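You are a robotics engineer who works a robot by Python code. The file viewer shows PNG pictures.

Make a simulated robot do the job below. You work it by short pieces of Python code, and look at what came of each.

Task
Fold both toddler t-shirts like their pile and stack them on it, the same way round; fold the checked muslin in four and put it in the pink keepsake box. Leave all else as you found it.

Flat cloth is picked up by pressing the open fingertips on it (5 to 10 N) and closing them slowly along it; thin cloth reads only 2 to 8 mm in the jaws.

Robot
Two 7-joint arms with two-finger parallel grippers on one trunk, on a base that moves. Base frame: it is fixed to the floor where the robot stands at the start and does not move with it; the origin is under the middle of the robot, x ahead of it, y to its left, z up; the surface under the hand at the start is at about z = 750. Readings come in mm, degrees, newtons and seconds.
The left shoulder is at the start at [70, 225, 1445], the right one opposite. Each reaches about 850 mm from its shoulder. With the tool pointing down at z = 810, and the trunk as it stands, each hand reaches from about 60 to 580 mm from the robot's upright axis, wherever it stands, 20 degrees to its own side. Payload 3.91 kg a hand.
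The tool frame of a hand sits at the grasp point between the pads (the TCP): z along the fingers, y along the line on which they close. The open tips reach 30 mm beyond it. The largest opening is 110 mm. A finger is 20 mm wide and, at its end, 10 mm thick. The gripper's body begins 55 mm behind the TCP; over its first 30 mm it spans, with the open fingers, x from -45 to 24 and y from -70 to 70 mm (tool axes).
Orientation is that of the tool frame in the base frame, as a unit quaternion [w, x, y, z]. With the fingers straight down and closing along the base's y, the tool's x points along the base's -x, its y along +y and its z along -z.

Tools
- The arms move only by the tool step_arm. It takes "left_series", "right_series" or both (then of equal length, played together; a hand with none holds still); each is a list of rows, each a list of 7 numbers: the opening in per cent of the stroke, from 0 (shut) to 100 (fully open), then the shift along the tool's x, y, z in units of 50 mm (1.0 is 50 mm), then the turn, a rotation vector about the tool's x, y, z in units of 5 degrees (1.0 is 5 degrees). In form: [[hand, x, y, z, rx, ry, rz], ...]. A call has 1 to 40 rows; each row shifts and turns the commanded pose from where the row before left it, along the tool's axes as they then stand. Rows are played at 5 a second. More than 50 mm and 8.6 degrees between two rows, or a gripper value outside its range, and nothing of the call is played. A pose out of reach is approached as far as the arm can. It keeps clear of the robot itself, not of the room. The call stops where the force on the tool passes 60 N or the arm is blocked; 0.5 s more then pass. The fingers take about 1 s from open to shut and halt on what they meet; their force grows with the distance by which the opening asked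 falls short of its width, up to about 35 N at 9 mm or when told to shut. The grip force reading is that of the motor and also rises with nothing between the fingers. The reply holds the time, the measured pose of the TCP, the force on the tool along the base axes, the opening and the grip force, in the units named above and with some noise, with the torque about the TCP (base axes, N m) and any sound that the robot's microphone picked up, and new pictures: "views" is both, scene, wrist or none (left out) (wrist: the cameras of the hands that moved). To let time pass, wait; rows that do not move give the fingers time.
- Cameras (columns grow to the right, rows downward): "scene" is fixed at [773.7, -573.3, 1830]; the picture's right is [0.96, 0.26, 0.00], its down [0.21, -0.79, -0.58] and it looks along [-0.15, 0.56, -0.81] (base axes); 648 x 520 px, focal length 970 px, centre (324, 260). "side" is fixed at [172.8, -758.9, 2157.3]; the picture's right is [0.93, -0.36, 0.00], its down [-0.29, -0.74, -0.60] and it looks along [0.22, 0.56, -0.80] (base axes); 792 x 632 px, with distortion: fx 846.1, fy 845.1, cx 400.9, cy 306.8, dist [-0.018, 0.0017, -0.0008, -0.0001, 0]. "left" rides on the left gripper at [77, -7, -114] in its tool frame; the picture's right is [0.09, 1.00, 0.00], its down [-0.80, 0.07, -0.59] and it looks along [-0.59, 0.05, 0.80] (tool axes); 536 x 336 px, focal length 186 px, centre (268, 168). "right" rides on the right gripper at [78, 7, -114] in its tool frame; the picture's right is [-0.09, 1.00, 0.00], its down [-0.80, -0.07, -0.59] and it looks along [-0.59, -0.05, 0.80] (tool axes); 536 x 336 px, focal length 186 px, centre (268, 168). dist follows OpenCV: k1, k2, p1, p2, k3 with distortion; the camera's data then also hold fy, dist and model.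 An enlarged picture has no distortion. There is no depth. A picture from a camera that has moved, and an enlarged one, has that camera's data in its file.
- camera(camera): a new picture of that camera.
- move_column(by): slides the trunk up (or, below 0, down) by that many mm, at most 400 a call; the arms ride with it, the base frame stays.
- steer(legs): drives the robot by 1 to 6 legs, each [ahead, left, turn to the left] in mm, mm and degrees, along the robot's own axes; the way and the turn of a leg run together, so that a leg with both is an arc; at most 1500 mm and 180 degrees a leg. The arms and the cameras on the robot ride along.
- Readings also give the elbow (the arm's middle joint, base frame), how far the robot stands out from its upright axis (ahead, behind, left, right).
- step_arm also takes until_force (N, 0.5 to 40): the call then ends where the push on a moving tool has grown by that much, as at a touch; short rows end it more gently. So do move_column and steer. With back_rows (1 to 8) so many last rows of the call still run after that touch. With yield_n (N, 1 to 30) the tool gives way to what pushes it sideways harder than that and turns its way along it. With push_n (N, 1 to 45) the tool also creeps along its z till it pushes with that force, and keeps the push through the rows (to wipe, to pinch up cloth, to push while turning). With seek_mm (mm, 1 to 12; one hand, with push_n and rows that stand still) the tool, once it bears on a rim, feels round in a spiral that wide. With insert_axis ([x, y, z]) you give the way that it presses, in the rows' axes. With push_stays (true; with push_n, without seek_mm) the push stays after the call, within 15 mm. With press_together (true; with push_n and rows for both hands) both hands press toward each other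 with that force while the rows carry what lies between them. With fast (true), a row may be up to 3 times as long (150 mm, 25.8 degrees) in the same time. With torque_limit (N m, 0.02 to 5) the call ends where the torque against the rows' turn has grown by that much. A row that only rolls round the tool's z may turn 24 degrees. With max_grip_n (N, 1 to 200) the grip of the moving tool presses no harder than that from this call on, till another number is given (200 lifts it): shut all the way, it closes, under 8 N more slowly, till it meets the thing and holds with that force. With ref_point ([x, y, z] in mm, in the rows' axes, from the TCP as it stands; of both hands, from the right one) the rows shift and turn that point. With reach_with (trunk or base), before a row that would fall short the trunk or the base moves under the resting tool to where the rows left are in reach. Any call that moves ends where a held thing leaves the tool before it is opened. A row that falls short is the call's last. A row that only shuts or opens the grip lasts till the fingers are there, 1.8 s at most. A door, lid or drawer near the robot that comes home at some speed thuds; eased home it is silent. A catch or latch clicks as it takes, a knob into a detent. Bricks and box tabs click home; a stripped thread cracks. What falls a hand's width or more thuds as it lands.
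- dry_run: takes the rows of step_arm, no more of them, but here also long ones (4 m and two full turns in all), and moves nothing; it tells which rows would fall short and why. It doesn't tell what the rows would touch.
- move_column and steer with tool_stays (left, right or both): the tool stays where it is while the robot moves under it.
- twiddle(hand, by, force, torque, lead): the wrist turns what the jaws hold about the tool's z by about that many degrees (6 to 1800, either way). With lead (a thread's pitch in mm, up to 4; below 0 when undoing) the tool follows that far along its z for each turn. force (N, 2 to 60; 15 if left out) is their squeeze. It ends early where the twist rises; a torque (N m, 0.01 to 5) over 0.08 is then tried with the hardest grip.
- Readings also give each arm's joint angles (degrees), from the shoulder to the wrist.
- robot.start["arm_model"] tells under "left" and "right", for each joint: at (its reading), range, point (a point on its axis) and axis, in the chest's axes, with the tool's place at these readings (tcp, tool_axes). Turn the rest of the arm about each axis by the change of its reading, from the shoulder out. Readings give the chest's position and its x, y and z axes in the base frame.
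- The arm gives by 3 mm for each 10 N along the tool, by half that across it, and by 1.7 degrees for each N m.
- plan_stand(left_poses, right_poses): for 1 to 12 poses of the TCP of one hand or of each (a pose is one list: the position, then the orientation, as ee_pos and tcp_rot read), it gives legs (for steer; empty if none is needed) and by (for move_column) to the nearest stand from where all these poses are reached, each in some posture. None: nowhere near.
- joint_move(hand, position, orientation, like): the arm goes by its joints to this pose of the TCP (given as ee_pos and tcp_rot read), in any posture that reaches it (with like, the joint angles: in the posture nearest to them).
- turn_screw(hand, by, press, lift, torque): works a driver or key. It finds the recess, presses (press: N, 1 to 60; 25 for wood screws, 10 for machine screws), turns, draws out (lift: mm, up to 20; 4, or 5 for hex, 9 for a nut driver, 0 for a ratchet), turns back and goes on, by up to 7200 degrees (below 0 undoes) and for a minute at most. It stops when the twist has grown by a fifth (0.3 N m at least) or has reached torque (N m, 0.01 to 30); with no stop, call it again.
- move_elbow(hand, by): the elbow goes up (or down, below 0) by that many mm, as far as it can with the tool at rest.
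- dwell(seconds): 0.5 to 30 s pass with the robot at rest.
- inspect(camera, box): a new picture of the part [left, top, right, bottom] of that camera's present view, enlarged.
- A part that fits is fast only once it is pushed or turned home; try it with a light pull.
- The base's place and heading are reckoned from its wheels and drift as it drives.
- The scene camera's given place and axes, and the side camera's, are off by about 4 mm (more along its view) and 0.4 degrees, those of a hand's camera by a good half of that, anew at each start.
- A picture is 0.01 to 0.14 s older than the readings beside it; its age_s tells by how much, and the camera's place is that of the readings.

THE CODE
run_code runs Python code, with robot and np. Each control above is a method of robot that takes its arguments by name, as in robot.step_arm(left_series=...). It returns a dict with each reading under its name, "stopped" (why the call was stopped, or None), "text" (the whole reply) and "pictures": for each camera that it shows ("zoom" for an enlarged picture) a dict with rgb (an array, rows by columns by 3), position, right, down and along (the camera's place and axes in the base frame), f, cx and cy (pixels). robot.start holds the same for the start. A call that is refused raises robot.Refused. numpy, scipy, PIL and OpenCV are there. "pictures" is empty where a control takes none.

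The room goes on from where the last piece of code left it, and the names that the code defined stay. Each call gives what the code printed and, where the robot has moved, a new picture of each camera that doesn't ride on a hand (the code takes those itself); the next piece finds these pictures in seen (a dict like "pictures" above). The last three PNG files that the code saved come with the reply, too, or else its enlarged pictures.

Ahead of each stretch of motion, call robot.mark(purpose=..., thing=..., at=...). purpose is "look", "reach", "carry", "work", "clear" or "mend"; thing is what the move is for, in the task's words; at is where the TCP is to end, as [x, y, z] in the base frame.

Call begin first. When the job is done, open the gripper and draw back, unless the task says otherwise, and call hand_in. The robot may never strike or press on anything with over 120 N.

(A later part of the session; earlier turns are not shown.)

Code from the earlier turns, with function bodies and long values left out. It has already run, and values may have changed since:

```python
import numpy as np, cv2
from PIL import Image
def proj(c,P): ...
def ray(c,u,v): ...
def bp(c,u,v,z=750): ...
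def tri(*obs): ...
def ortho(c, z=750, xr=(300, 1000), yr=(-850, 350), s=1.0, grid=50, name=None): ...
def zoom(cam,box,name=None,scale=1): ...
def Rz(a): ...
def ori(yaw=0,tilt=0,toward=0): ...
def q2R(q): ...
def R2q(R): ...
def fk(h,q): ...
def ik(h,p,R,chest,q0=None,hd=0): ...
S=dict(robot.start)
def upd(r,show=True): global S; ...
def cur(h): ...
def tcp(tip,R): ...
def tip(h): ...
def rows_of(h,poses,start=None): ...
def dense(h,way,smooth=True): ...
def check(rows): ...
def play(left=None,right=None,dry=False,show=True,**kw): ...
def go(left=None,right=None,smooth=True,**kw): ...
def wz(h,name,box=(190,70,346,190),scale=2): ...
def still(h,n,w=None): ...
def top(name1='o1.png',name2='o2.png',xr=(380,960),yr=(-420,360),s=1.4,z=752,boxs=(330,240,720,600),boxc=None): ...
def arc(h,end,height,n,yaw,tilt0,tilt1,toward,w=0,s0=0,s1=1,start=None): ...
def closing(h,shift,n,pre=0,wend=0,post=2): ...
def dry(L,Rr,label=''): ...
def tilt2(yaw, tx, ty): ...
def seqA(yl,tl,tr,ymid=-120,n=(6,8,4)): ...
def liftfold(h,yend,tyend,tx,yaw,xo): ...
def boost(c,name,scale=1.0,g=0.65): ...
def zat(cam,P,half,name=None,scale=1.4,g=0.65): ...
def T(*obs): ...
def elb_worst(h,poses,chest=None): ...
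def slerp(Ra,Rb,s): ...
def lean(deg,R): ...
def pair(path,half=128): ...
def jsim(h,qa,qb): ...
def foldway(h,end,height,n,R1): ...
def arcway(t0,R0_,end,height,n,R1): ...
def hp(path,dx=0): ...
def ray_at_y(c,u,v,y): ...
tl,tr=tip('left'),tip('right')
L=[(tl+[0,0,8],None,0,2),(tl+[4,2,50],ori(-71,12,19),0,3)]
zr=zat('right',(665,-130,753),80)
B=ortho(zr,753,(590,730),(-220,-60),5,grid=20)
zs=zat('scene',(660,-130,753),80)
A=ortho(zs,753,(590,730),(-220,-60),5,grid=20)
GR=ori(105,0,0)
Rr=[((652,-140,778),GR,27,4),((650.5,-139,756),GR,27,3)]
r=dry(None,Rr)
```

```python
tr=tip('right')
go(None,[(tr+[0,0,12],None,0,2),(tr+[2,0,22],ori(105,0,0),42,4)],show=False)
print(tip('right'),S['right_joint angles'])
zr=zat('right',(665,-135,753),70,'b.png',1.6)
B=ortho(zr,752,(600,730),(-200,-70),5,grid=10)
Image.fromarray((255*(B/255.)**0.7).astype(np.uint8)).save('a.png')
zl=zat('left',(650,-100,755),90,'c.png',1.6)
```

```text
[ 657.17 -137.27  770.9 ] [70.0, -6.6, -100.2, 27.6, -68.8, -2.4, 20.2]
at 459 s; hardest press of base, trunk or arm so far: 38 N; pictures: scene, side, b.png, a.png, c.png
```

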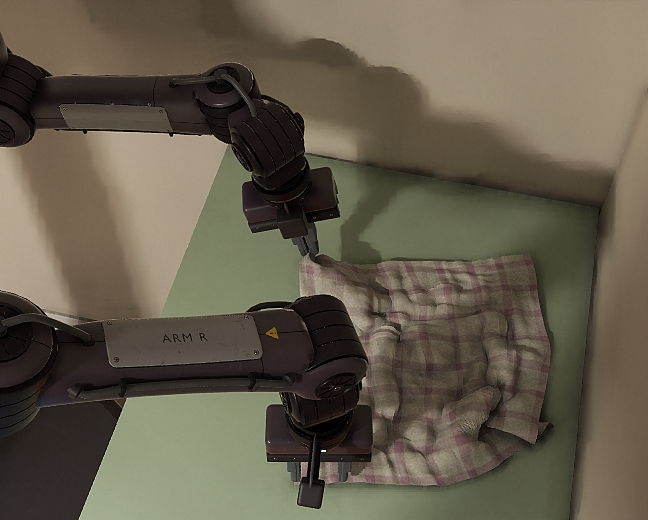

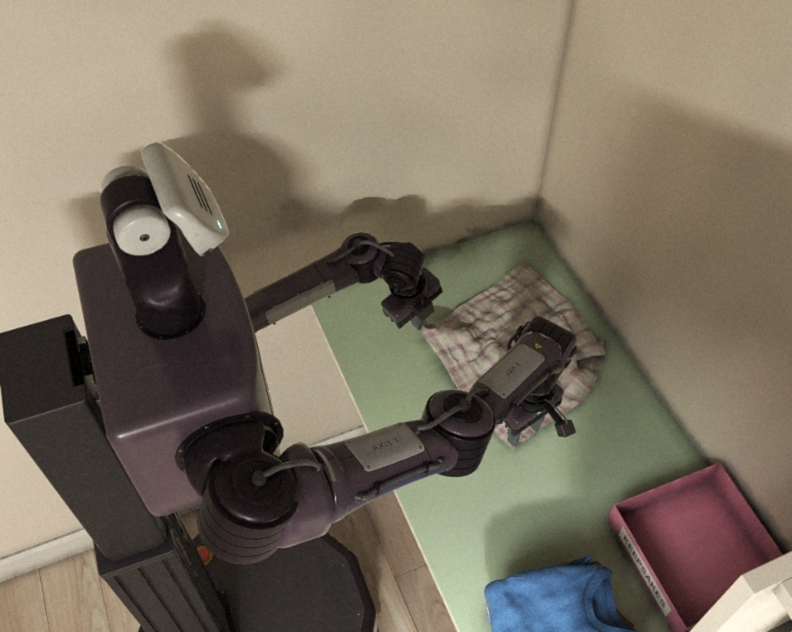

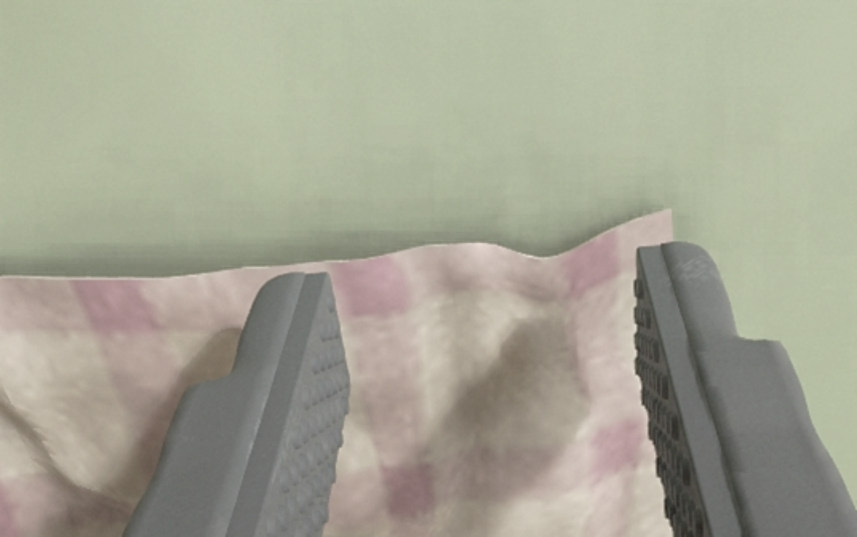

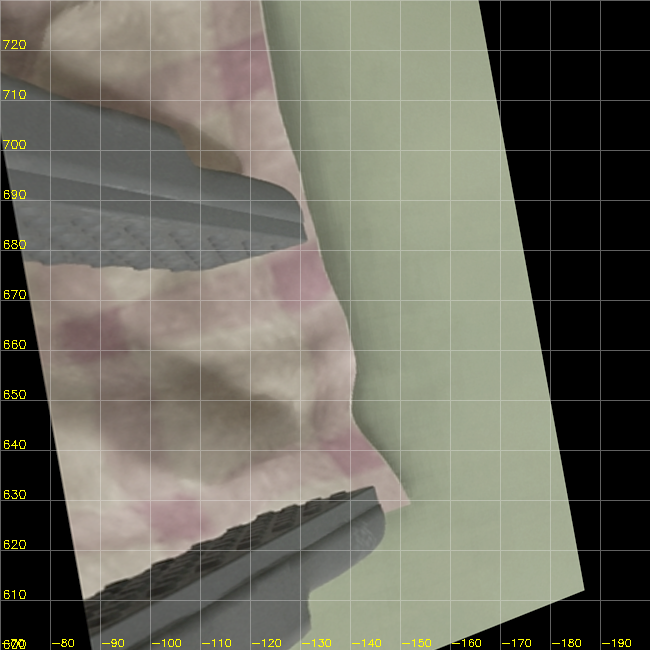

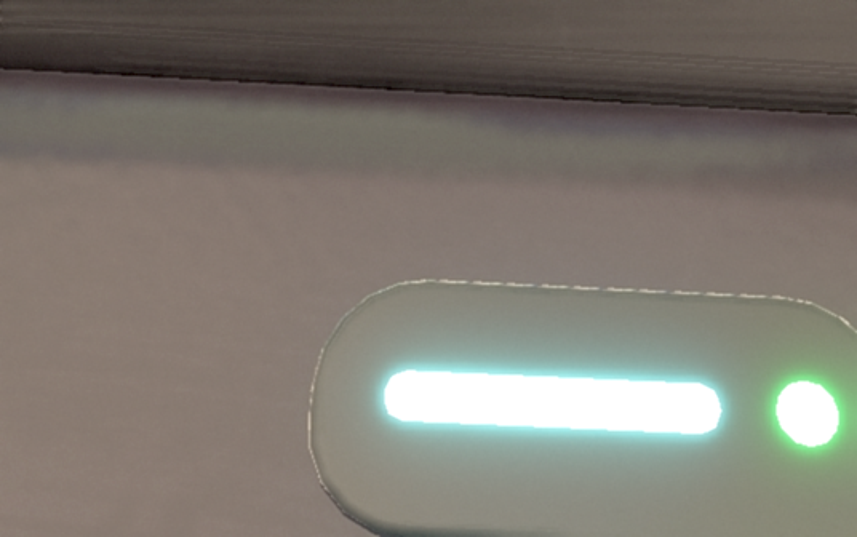

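```python
GR=ori(105,0.3,195)
Rr=[((650,-135,764),GR,40,2),((649.5,-134.5,755),GR,40,2)]
r=dry(None,Rr+[((650,-134,747),GR,40,1)])
if 'every row' in r['text']:
    go(None,Rr,show=False)
    wz('right','a.png',box=(170,50,366,200),scale=1.2)
    play(None,closing('right',(0,0,0),14,pre=4,post=3),push_n=9)
    wz('right','b.png',box=(170,50,366,200),scale=1.2)
    print(tip('right'))
```

```text
-> every row is in reach
t 467.0 stopped: None
  left [560.5 146.1 826.9] z [ 0.2   0.07 -0.98] x [-0.32  0.95 -0.  ] F [1.8, 0.5, 0.0] w 1.7 g 35.3 elb [181.0, 140.0, 978.0] q [1, 4, 8, 98, -47, -88, -32]
  right [ 650.7 -133.6  780.9] z [ 0. -0. -1.] x [ 0.26 -0.97  0.  ] F [0.2, -0.1, 8.7] w 2.0 g 35.3 elb [423.0, -271.0, 1161.0] q [68, -9, -101, 24, -67, -2, 19]
  base [81.3, -111.3, -0.1] chest [87.8, -109.5, 1276.1]
   ["right joints allow a turn about the tool's z of: [250.0, -230.0]", 'hardest press of base, trunk or arm so far: 38 N', 'stops so far: 2']
[ 650.7 -133.6  750.9]
at 467 s; hardest press of base, trunk or arm so far: 38 N; pictures: scene, side, a.png, b.png
```

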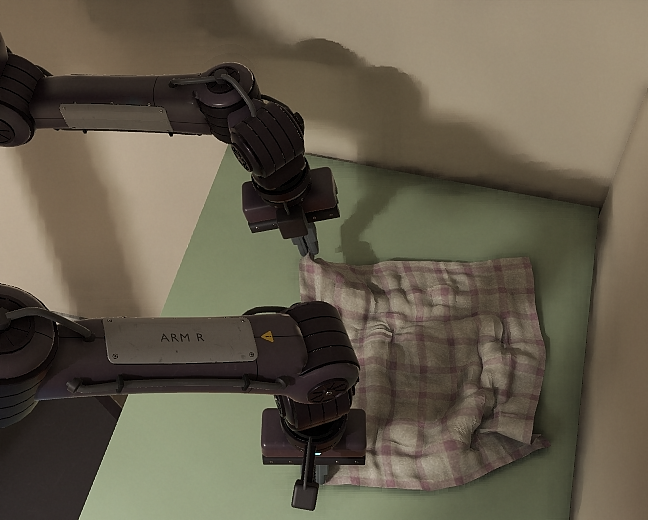

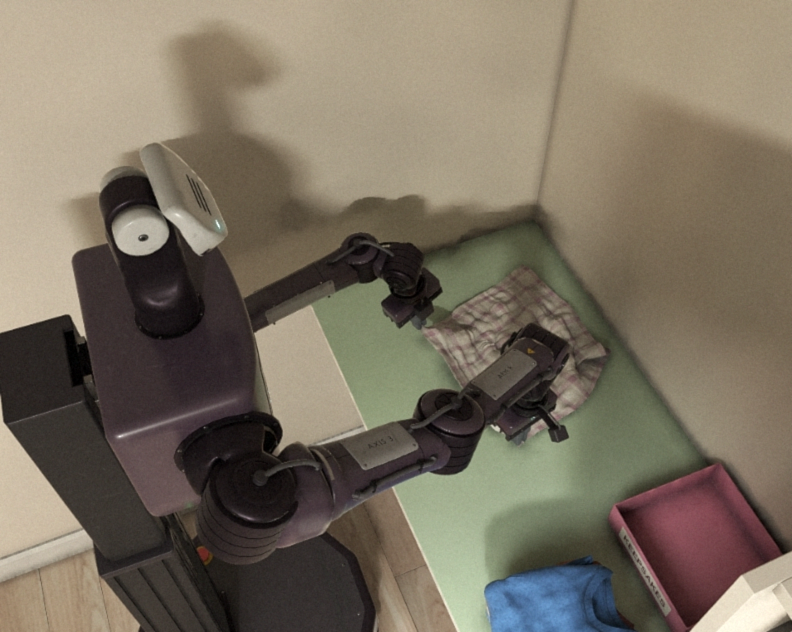

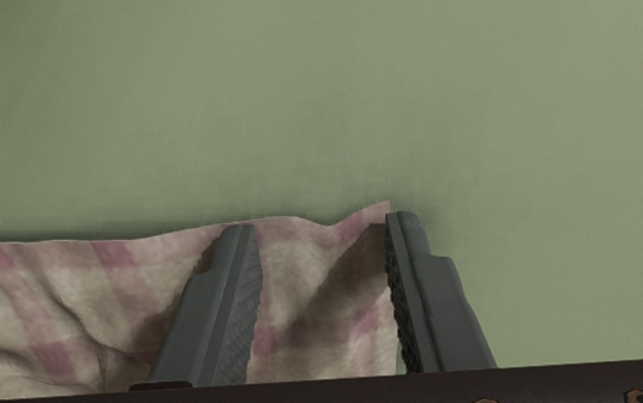

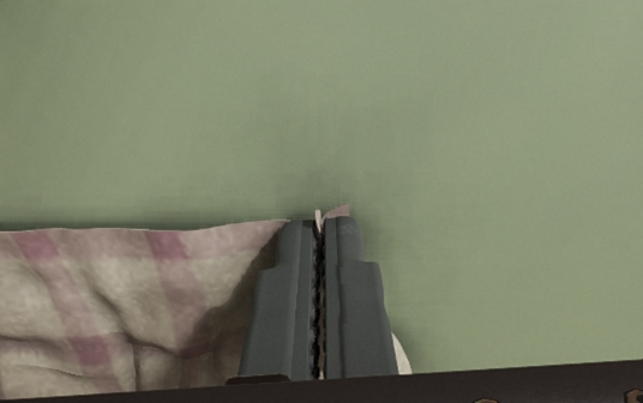

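```python
TH=25.0
def ab(th): 
    t=np.radians(th);return np.array([-np.sin(t),np.cos(t),0]),np.array([np.cos(t),np.sin(t),0])
def mp(path,half=156,dzr=-14):
    L=[];Rr=[]
    for (x,y,z),th,tl_,n,w in path:
        a_,b_=ab(th);c=np.array([x,y,z],float)
        L.append((c+a_*half,ori(-90+th,tl_,th),w,n));Rr.append((c-a_*half+[0,0,dzr],ori(90+th,tl_,th),w,n))
    return L,Rr
tl,tr=tip('left'),tip('right')
La,Ra=mp([((625,5,835),19,16,4,0),((680,-15,950),22,36,6,0)],half=154)
La=[(tl+[0,0,2],None,0,2)]+La;Ra=[(tr+[0,0,12],None,0,2)]+Ra
Lb,Rb=mp([((725,-35,1050),25,48,5,0),((742,-45,1105),25,54,4,0)])
r=dry(La+Lb,Ra+Rb);print(elb_worst('left',dense('left',La+Lb)),elb_worst('right',dense('right',Ra+Rb)))
if 'every row' in r['text']:
    robot.mark(purpose="work",thing="checked muslin",at=[720,-55,1120])
    go(La,Ra)
```

```text
-> every row is in reach
[-73, -73, -75, -78, -80, -81, -83, -84, -83, -83, -81, -79, -77, -73, -69, -65, -60, -58, -55, -53, -50] [249, 245, 224, 206, 190, 176, 165, 155, 145, 137, 130, 123, 117, 113, 109, 105, 102, 99, 97, 95, 93]
t 470.5 stopped: None
  left [606.4 120.7 974.2] z [ 0.54  0.22 -0.81] x [-0.38  0.93  0.  ] F [2.8, -0.5, 0.6] w 1.7 g 35.0 elb [207.0, 207.0, 996.0] q [7, 19, -8, 117, -41, -90, -16]
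  right [ 720.1 -165.6  956.5] z [ 0.54  0.22 -0.81] x [ 0.37 -0.93 -0.  ] F [-1.7, -1.2, 2.5] w 2.0 g 35.3 elb [420.0, -466.0, 1227.0] q [80, 29, -94, 84, -47, -25, 22]
  base [81.3, -111.3, -0.1] chest [89.0, -110.5, 1276.8]
   ["left joints allow a turn about the tool's z of: [180.0, -270.0]", "right joints allow a turn about the tool's z of: [260.0, -230.0]", 'hardest press of base, trunk or arm so far: 38 N', 'stops so far: 2']
at 471 s; hardest press of base, trunk or arm so far: 38 N; pictures: scene, side
```

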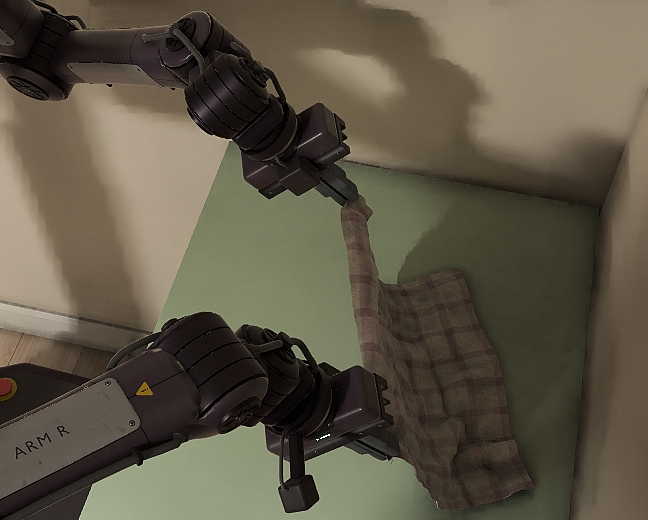

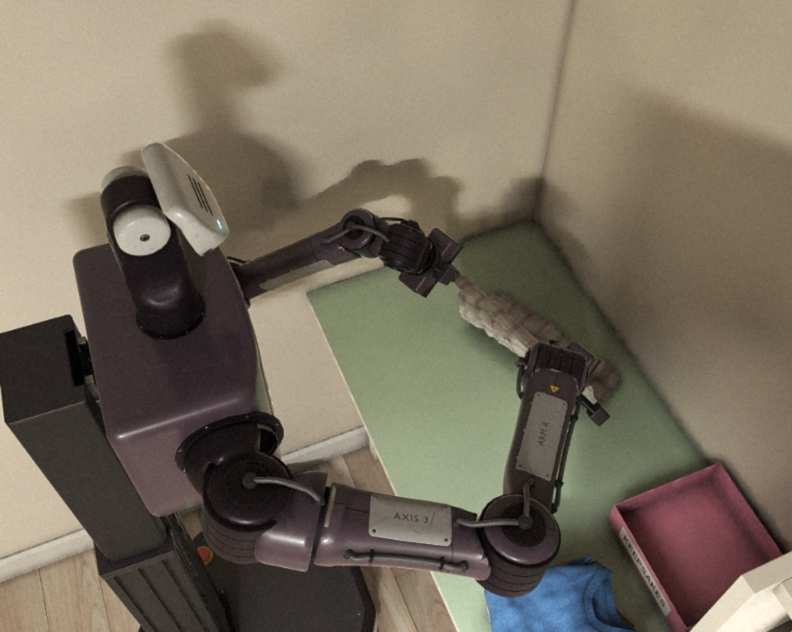

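```python
m1=zat('scene',(750,10,820),260,'a.png',1.8,g=0.6)
m2=zat('side',(750,10,820),260,'b.png',1.3,g=0.6)
A=ortho(m1,752,(600,950),(-220,260),2.2,grid=20)
Image.fromarray((255*(A/255.)**0.6).astype(np.uint8)).save('c.png')
print(tip('left'),tip('right'),np.linalg.norm(tip('left')-tip('right')))
```

```text
[622.71 127.34 949.91] [ 736.35 -159.01  932.16] 308.5877567622561
at 471 s; hardest press of base, trunk or arm so far: 38 N; pictures: a.png, b.png, c.png
```

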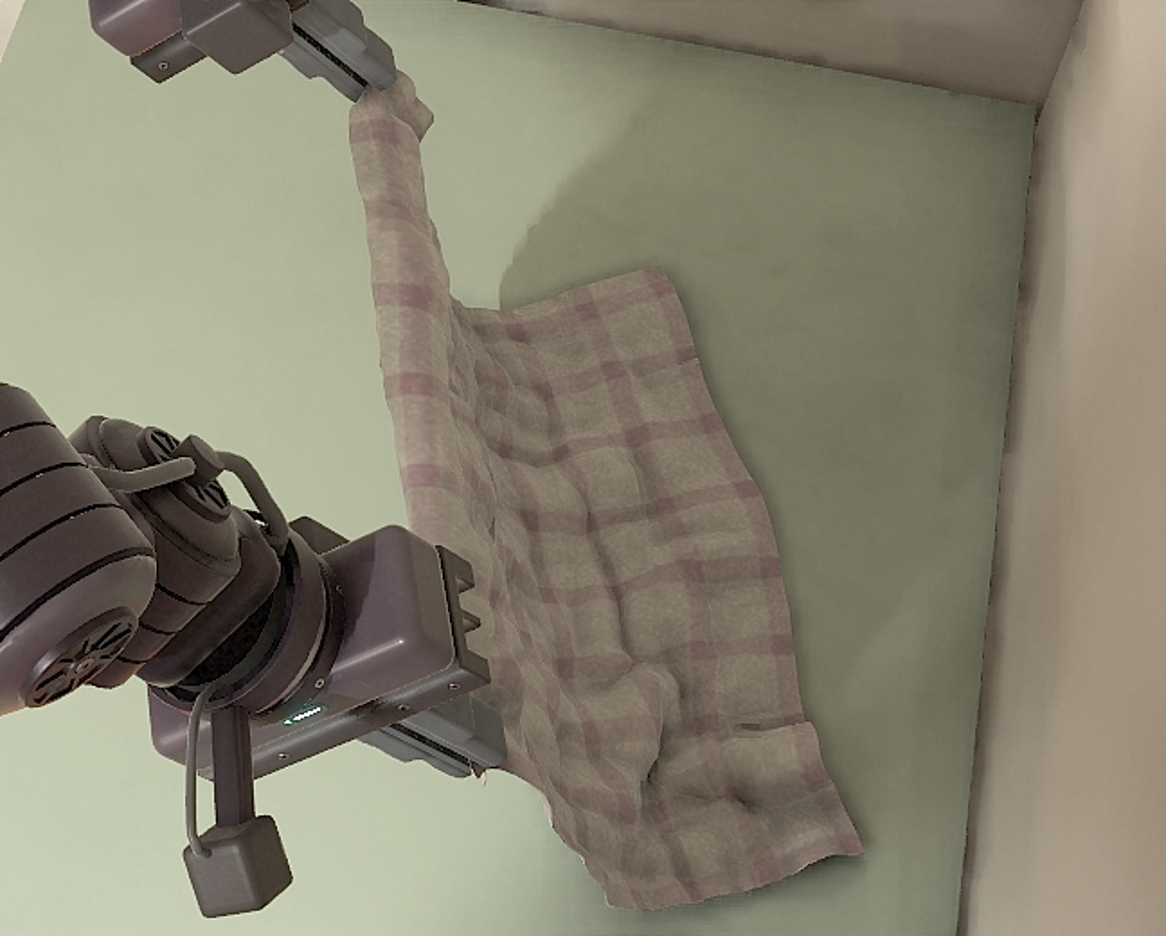

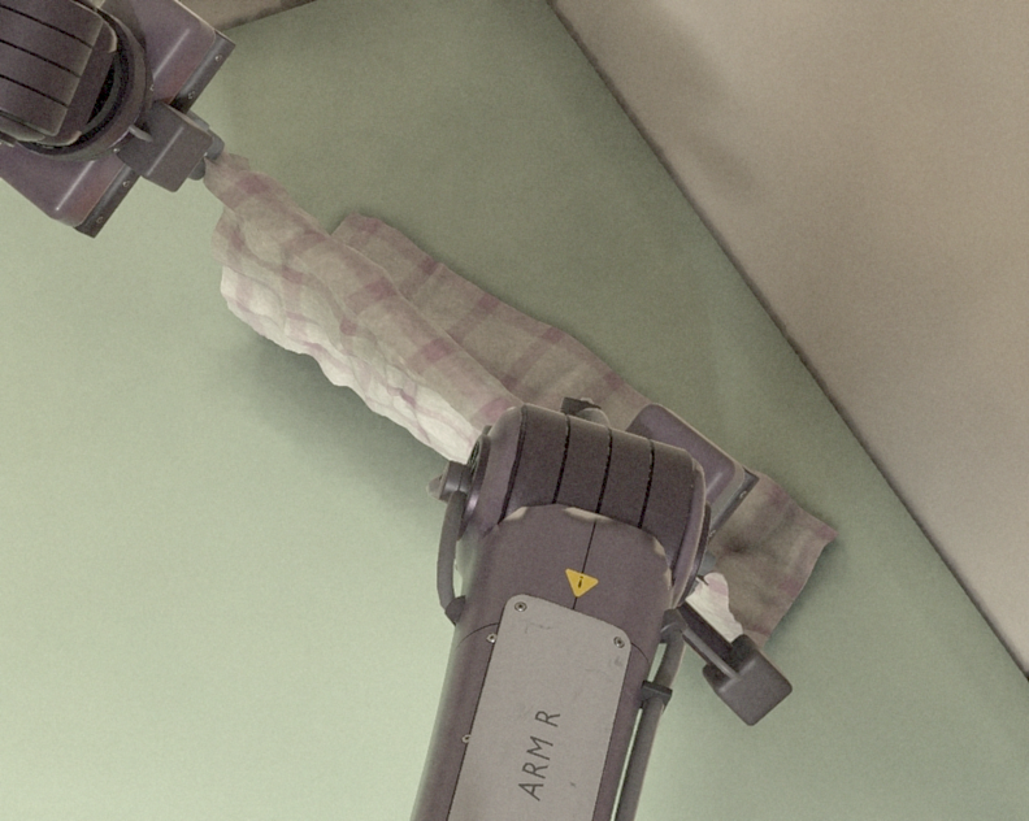

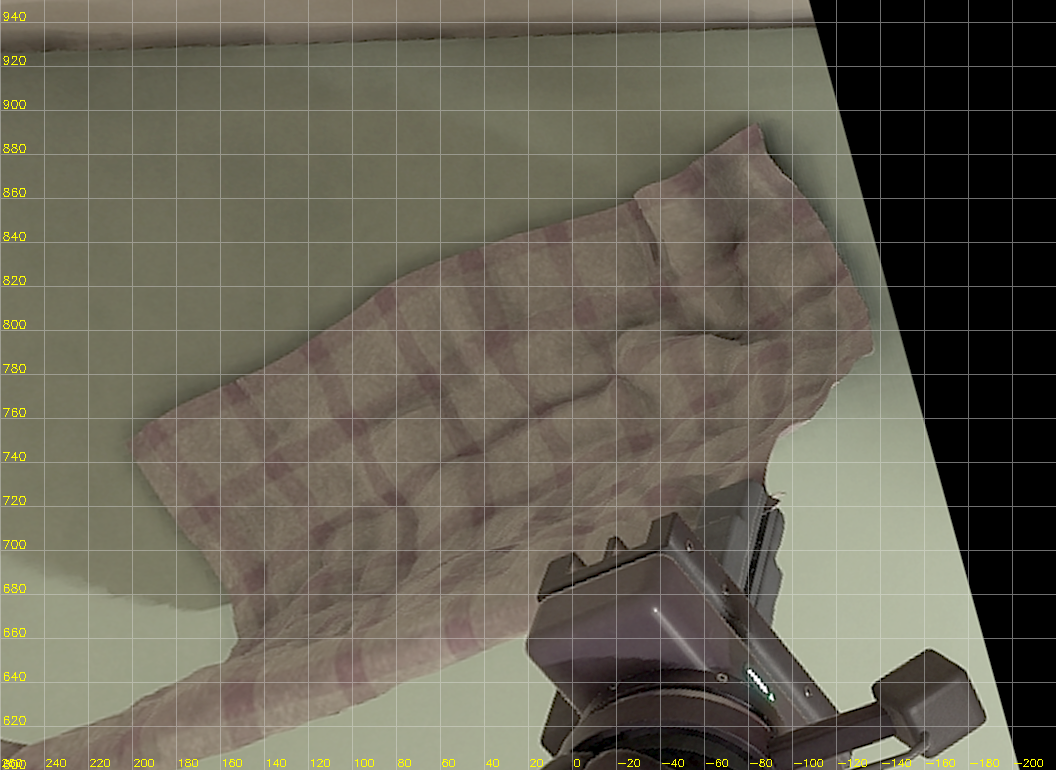

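```python
r=robot.move_column(by=160);upd(r,True)
Lb,Rb=mp([((738,-52,1108),25,46,6,0)],half=157)
r=dry(Lb,Rb);print(elb_worst('left',dense('left',Lb)))
if 'every row' in r['text']:
    go(Lb,Rb)
    m1=zat('scene',(745,-45,930),260,'a.png',1.6,g=0.6)
    m2=zat('side',(745,-45,930),260,'b.png',1.3,g=0.6)
    print(tip('left'),tip('right'))
```

```text
t 473.2 stopped: None
  left [ 606.8  120.4 1133.7] z [ 0.54  0.22 -0.81] x [-0.38  0.93  0.  ] F [3.3, -0.4, 0.8] w 1.7 g 35.1 elb [207.0, 206.0, 1155.0] q [7, 18, -8, 117, -41, -90, -16]
  right [ 720.3 -165.3 1115.6] z [ 0.54  0.22 -0.81] x [ 0.37 -0.93 -0.  ] F [-3.0, -0.9, 2.1] w 2.0 g 34.6 elb [420.0, -466.0, 1386.0] q [80, 29, -94, 84, -47, -25, 22]
  base [81.3, -111.2, -0.1] chest [89.9, -110.4, 1435.7]
 -> every row is in reach
[-72, -65, -58, -50, -42, -34]
t 475.5 stopped: None
  left [ 653.1   78.8 1129.2] z [ 0.65  0.3  -0.7 ] x [-0.42  0.91  0.  ] F [3.7, -0.9, 0.8] w 1.7 g 34.8 elb [283.0, 277.0, 1218.0] q [27, 35, -40, 108, -29, -85, 5]
  right [ 785.3 -204.2 1115.7] z [ 0.65  0.31 -0.69] x [ 0.42 -0.91 -0.01] F [-2.5, 0.7, 2.7] w 2.0 g 35.1 elb [409.0, -482.0, 1377.1] q [78, 33, -96, 76, -29, -17, 7]
  base [81.2, -111.4, -0.1] chest [90.5, -111.9, 1435.7]
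   ["left joints allow a turn about the tool's z of: [280.0, -290.0]", "right joints allow a turn about the tool's z of: [270.0, -210.0]", 'the left forearm leant on something, up to 22 N', 'hardest press of base, trunk or arm so far: 38 N', 'stops so far: 2']
[ 672.6    87.86 1108.28] [ 804.83 -194.93 1094.9 ]
at 476 s; hardest press of base, trunk or arm so far: 38 N; pictures: scene, side, a.png, b.png
```

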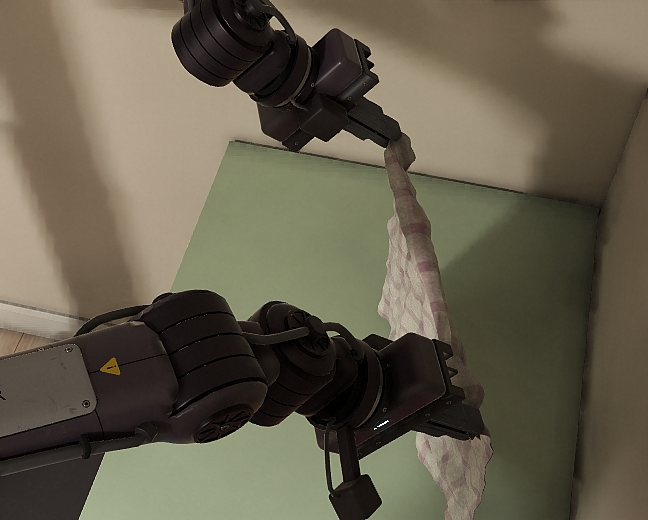

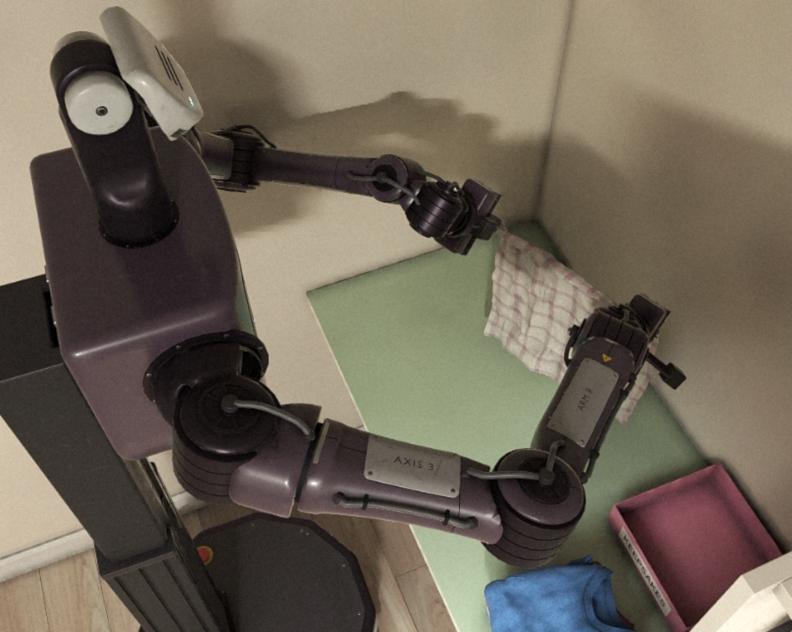

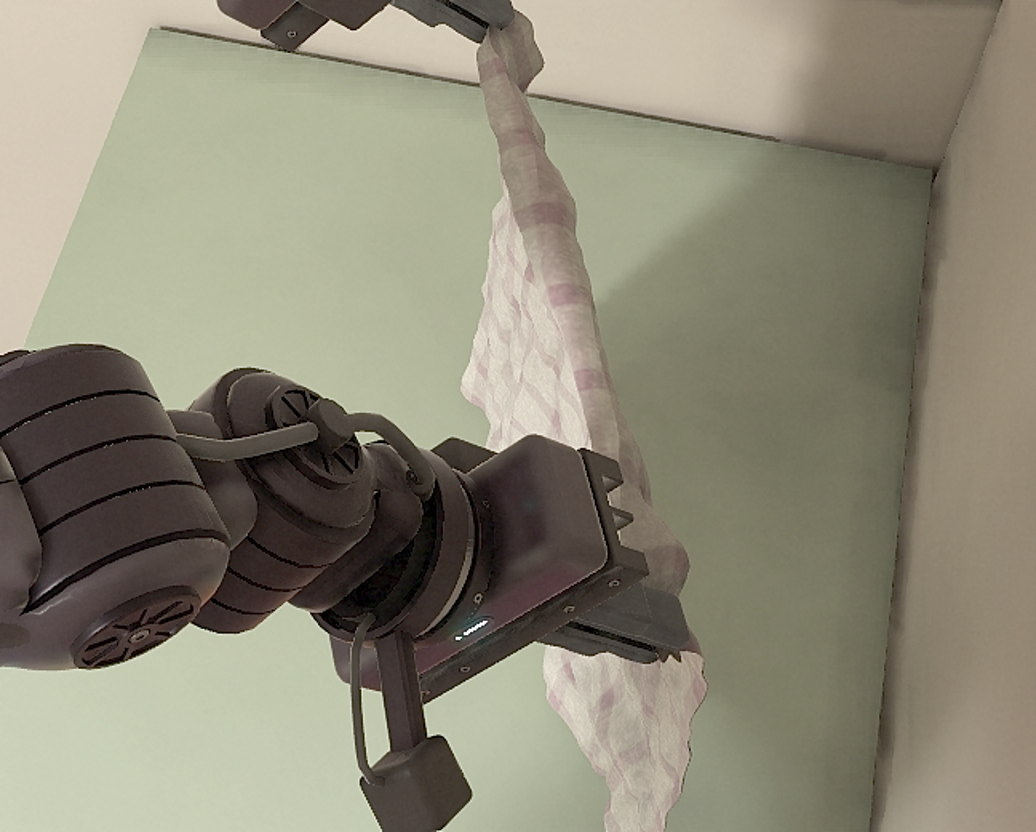

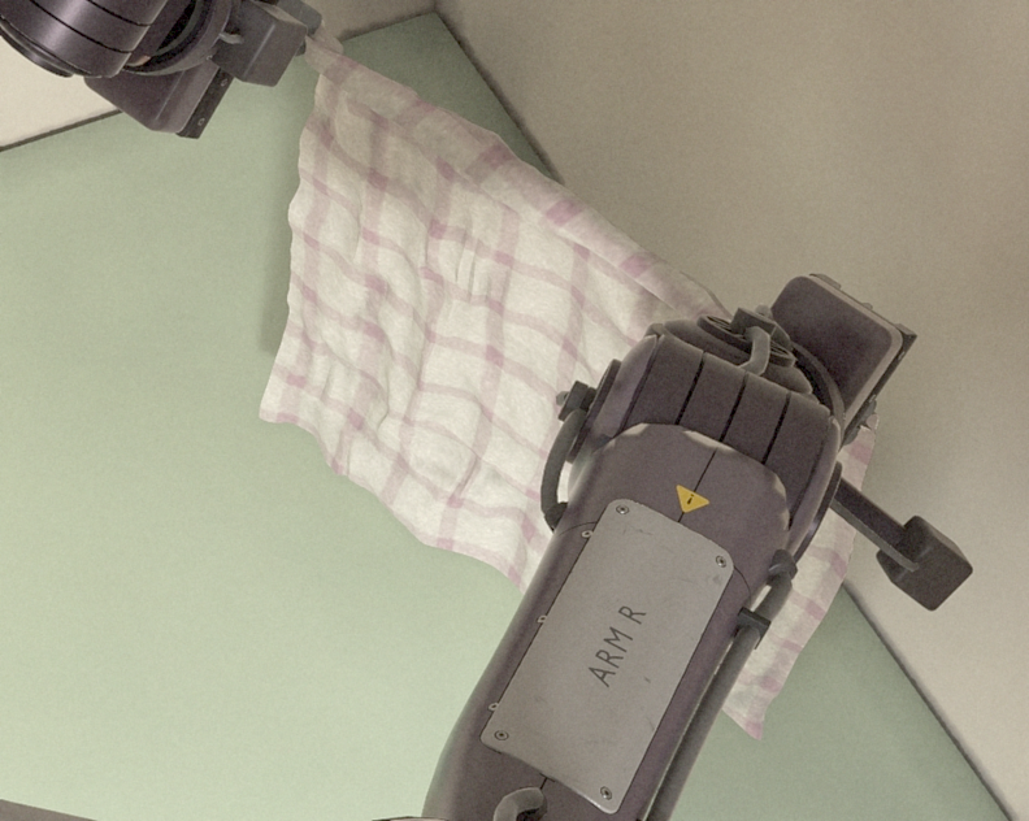

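```python
print('C4',T((m1,462,388),(m2,260,415)))
print([ray_at_y(m2,760,740,y).tolist() for y in (-190,-205,-220)])
a_,b_=ab(25)
c0=np.array([738,-52,0.])
def along(s,z): return tuple((c0+b_*s)[:2])+(z,)
path=[(along(-15,1070),25,44,2,0),(along(-70,1030),25,42,3,0),(along(-150,970),25,38,4,0),(along(-235,905),25,32,4,0),(along(-200,900),25,28,2,0),(along(-120,880),25,20,3,0),(along(-60,775),25,8,5,0)]
Lp,Rp=mp(path,half=157)
for yb in (-160,-185,-210):
  for zt in (1435,1330):
    ch=np.array([89,yb,zt]);print(yb,zt,min(elb_worst('left',dense('left',Lp),ch)),min(elb_worst('right',dense('right',Rp),ch)))
```

```text
C4 (array([666.,  70., 813.]), 1.7)
[[840.0, -190.0, 773.0], [822.0, -205.0, 809.0], [805.0, -220.0, 846.0]]
-160 1435 -10 55
-160 1330 -24 34
-185 1435 2 42
-185 1330 -12 19
-210 1435 17 31
-210 1330 1 5
at 476 s; hardest press of base, trunk or arm so far: 38 N; pictures: none, as the robot has not moved
```

```python
robot.mark(purpose="mend",thing="checked muslin",at=[720,-62,1122])
r=robot.steer(legs=[[0,-95,0]],tool_stays='both');upd(r,True)
print(r['text'][-300:])
print(tip('left'),tip('right'))
m1=zat('scene',(745,-45,900),280,None);m1['sc']=1.6
m2=zat('side',(745,-45,900),260,'b.png',1.3,g=0.6)
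zr=zat('right',(800,-190,830),150,'c.png',1.4)
```

```text
t 479.1 stopped: None
  left [ 651.8   81.3 1129.3] z [ 0.65  0.3  -0.7 ] x [-0.42  0.91 -0.  ] F [3.6, -2.9, 0.9] w 1.7 g 34.6 elb [233.0, 216.0, 1225.0] q [16, 43, -23, 110, -34, -74, 1]
  right [ 784.  -201.9 1115.8] z [ 0.65  0.31 -0.69] x [ 0.43 -0.9  -0.  ] F [-2.4, -0.5, 4.1] w 2.0 g 34.9 elb [435.0, -510.0, 1369.0] q [77, 19, -95, 68, -31, -23, 11]
  base [81.3, -206.2, -0.0] chest [89.5, -204.7, 1436.1]
ft (down, up): [-931.0, 9.0]
robot x, y, heading: [81.3, -206.2, -0.0]
stands out: [730.0, 260.0, 500.0, 370.0]
chest position: [89.5, -204.7, 1436.1]
chest axes: [[1.0, -0.0012, -0.0045], [0.0012, 1.0, -0.0013], [0.0045, 0.0013, 1.0]]
hardest press of base, trunk or arm so far: 38 N
stops so far: 2
[ 671.32   90.35 1108.4 ] [ 803.5  -192.64 1094.96]
at 479 s; hardest press of base, trunk or arm so far: 38 N; pictures: scene, side, b.png, c.png
```

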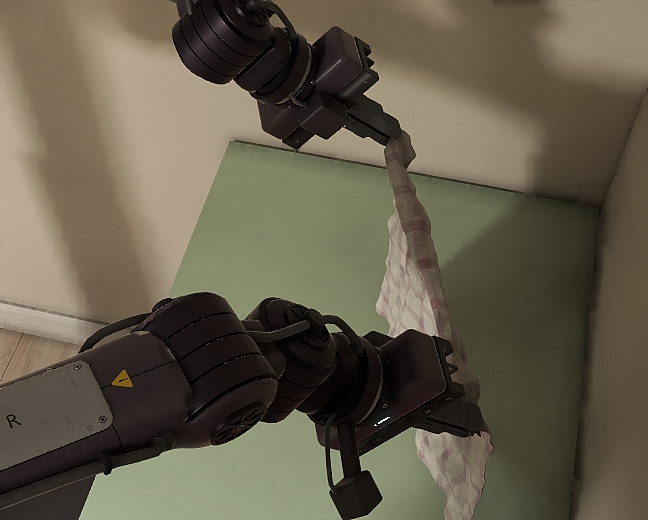

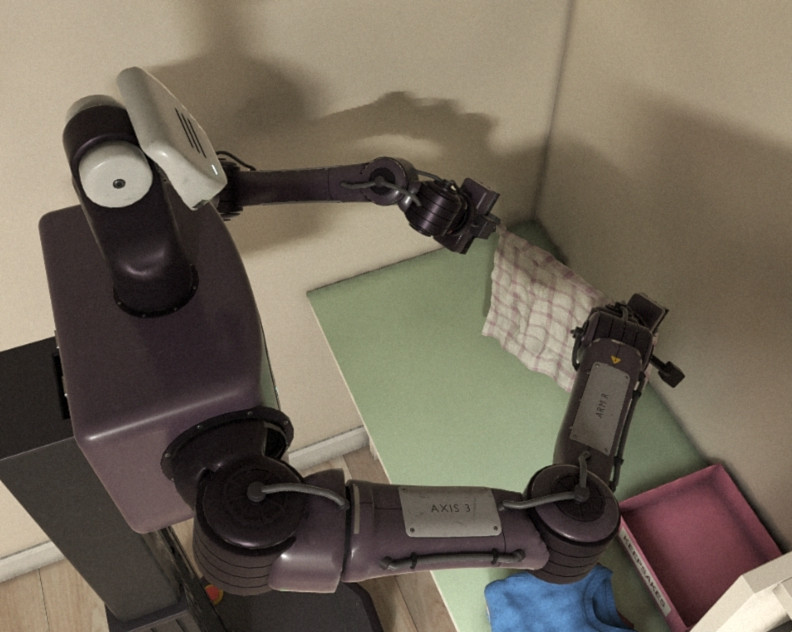

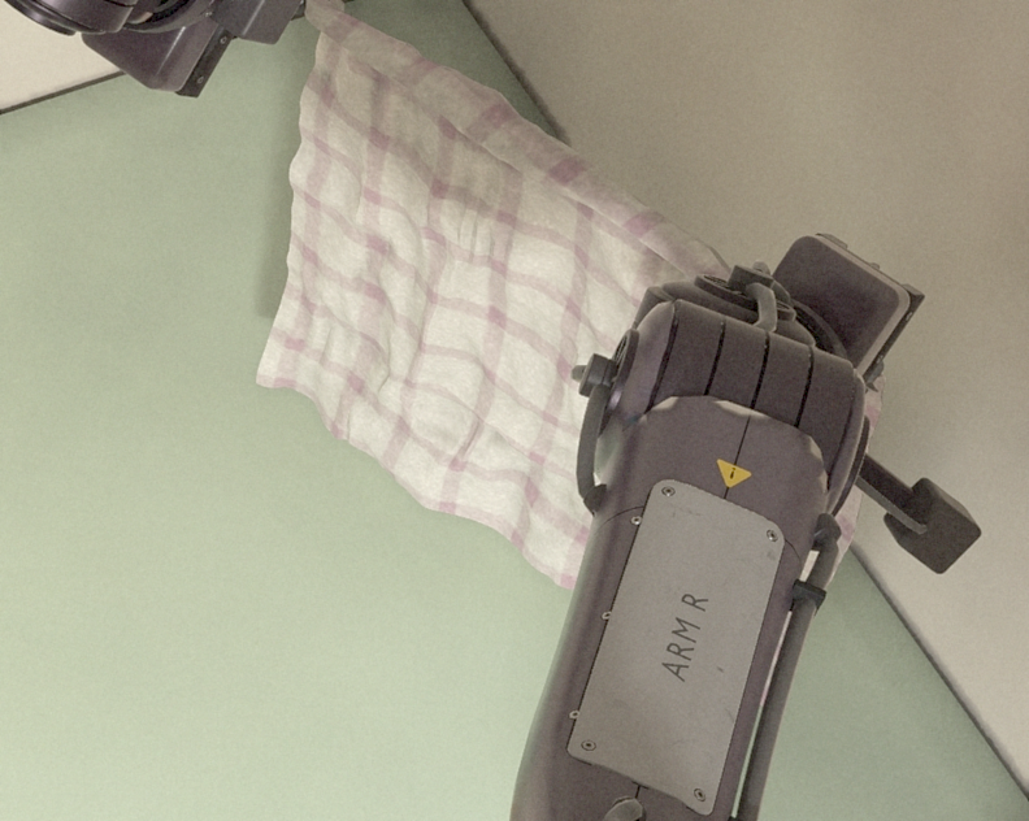

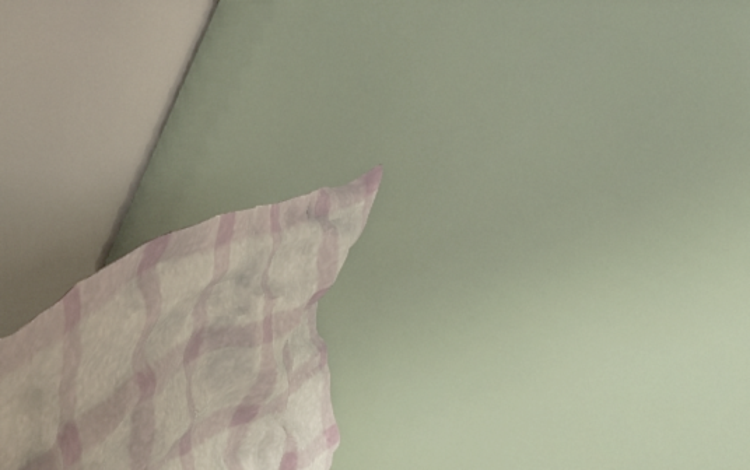

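```python
robot.mark(purpose="work",thing="checked muslin",at=[503,-161,905])
c0=(tip('left')+tip('right'))/2;c0[2]=0;c0=c0-a_*6;print(c0)
path=[(along(-8,1068),25,44,3,0),(along(-45,1030),25,42,3,0),(along(-110,978),25,38,4,0),(along(-180,928),25,34,4,0),(along(-245,888),25,30,5,0)]
Lp,Rp=mp(path,half=157)
r=dry(Lp,Rp);print(elb_worst('left',dense('left',Lp)),elb_worst('right',dense('right',Rp)))
if 'every row' in r['text']:
    go(Lp,Rp)
    m1=zat('scene',(630,-90,790),280,'a.png',1.7,g=0.6)
    A=ortho(m1,752,(480,860),(-260,180),2.2,grid=20)
    m2=zat('side',(650,-90,780),260)
    B=ortho(m2,752,(480,860),(-320,180),2.2,grid=20)
    Image.fromarray((255*(A/255.)**0.6).astype(np.uint8)).save('b.png');Image.fromarray((255*(B/255.)**0.6).astype(np.uint8)).save('c.png')
    print(tip('left'),tip('right'))
```

```text
[739.95 -56.58   0.  ]
 -> every row is in reach
[13, 16, 19, 20, 21, 22, 23, 25, 26, 28, 30, 33, 36, 39, 41, 44, 46, 49, 52] [88, 90, 91, 87, 81, 75, 69, 63, 58, 54, 49, 46, 43, 41, 39, 38, 37, 36, 35]
t 483.3 stopped: None
  left [438.7 -25.5 914.8] z [ 0.46  0.21 -0.86] x [-0.42  0.91 -0.  ] F [4.6, -3.0, 0.2] w 1.7 g 35.3 elb [229.0, 233.0, 1240.0] q [20, 50, -83, 110, 10, -72, 8]
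  right [ 569.5 -309.   899.7] z [ 0.46  0.21 -0.86] x [ 0.42 -0.91 -0.  ] F [-1.7, 2.0, 3.4] w 2.0 g 34.5 elb [365.0, -595.0, 1300.0] q [59, 36, -110, 88, -16, -32, 7]
  base [81.4, -206.2, -0.0] chest [87.4, -206.5, 1435.9]
   ["left joints allow a turn about the tool's z of: [290.0, -240.0]", "right joints allow a turn about the tool's z of: [280.0, -210.0]", 'hardest press of base, trunk or arm so far: 38 N', 'stops so far: 2']
[452.5  -19.13 888.94] [ 583.21 -302.57  873.8 ]
at 484 s; hardest press of base, trunk or arm so far: 38 N; pictures: scene, side, a.png, b.png, c.png
```

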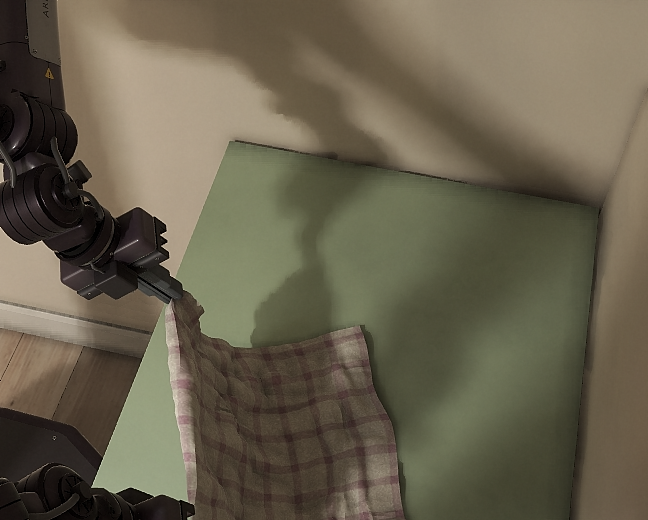

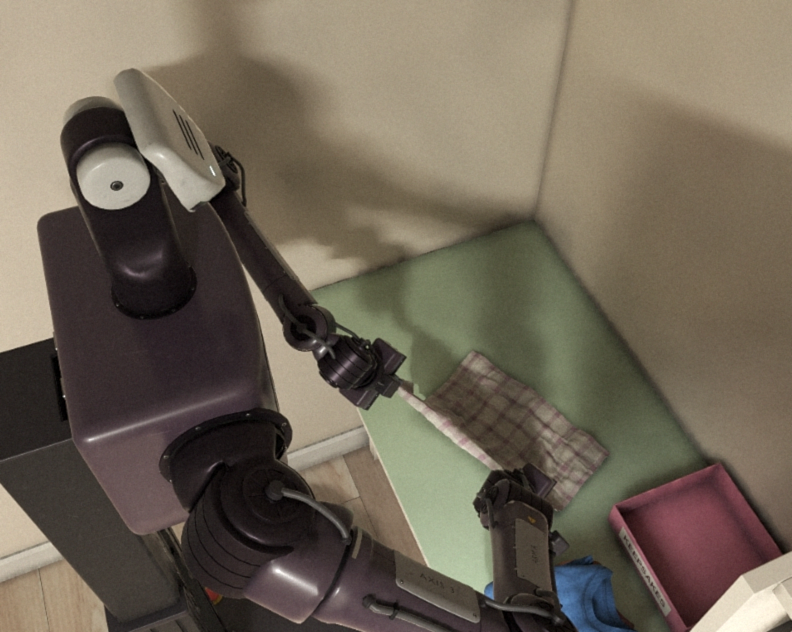

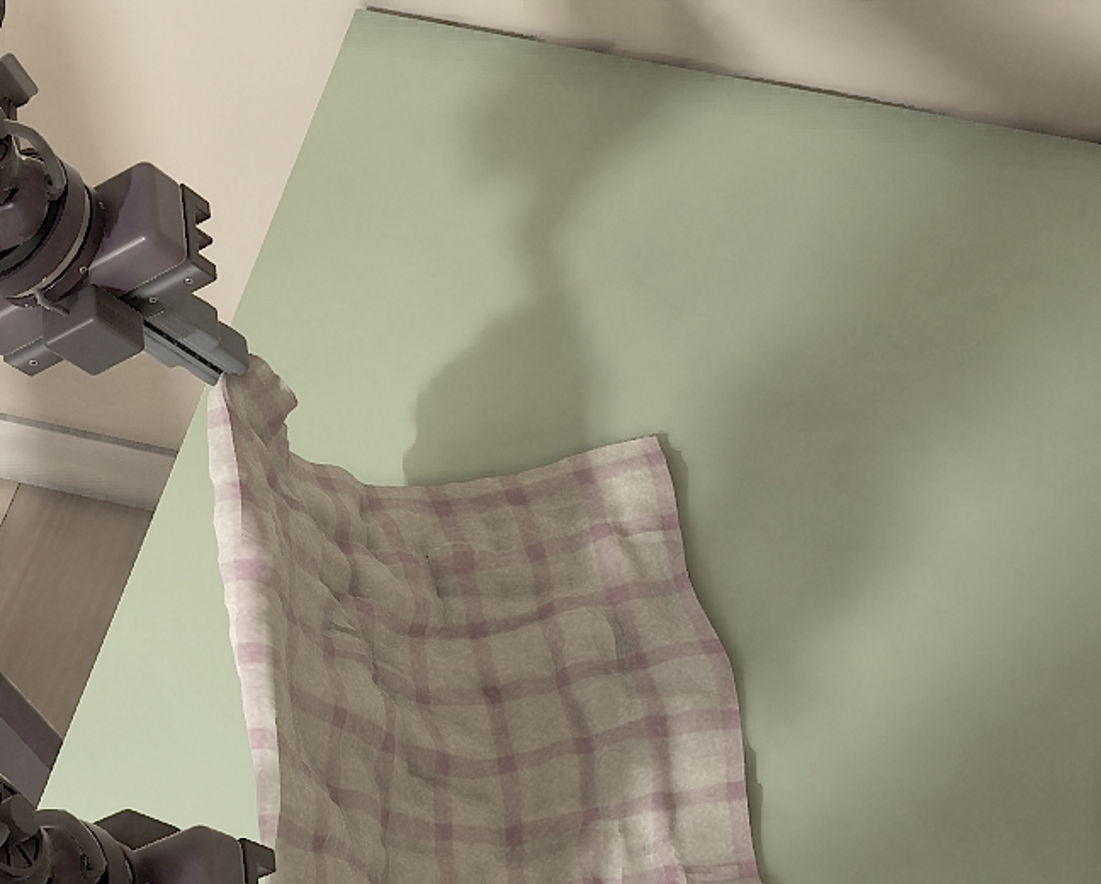

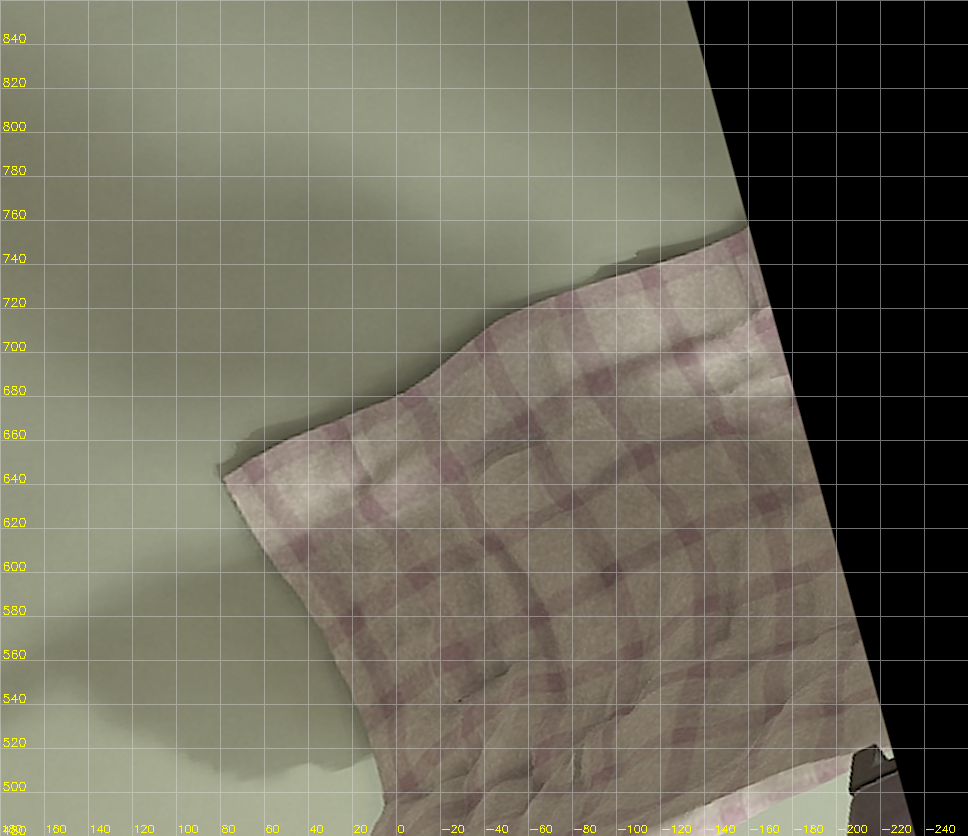

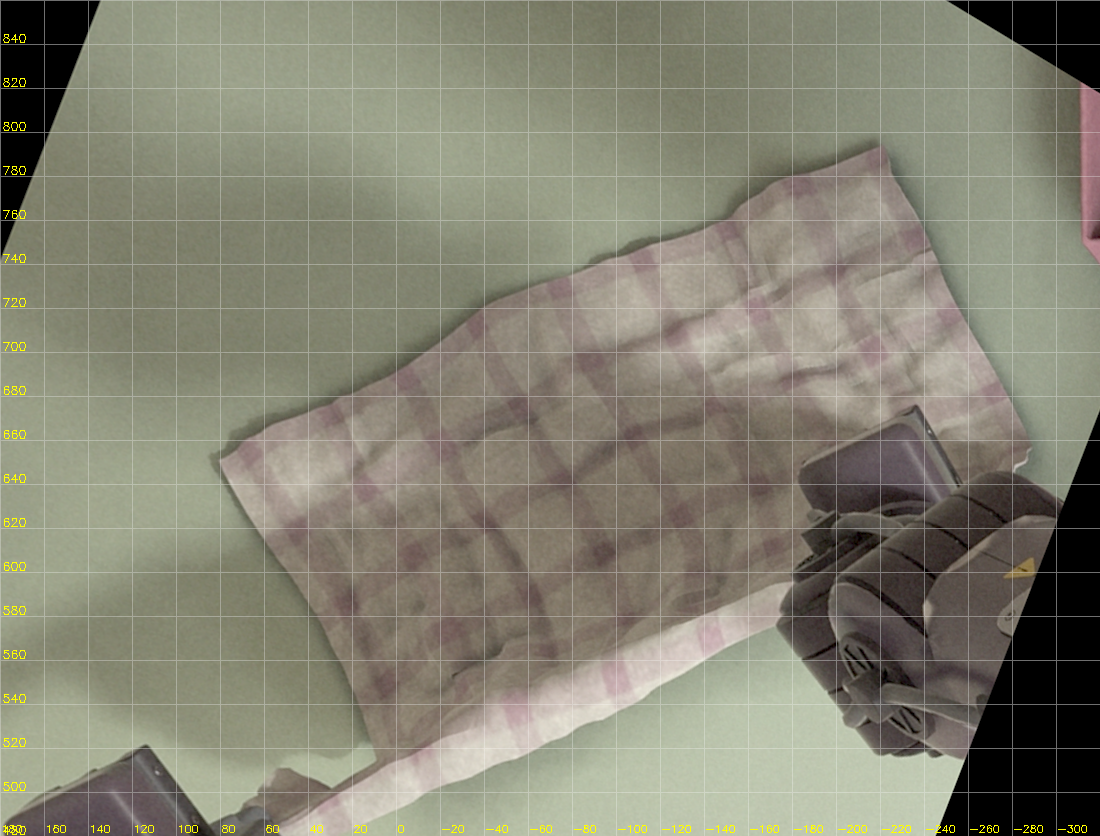

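```python
wz('left','a.png',box=(110,30,426,230),scale=1.6);wz('right','b.png',box=(110,30,426,230),scale=1.6)
zat('scene',(480,-90,880),100,'c.png',1.5)
```

```text
at 484 s; hardest press of base, trunk or arm so far: 38 N; pictures: a.png, b.png, c.png
```

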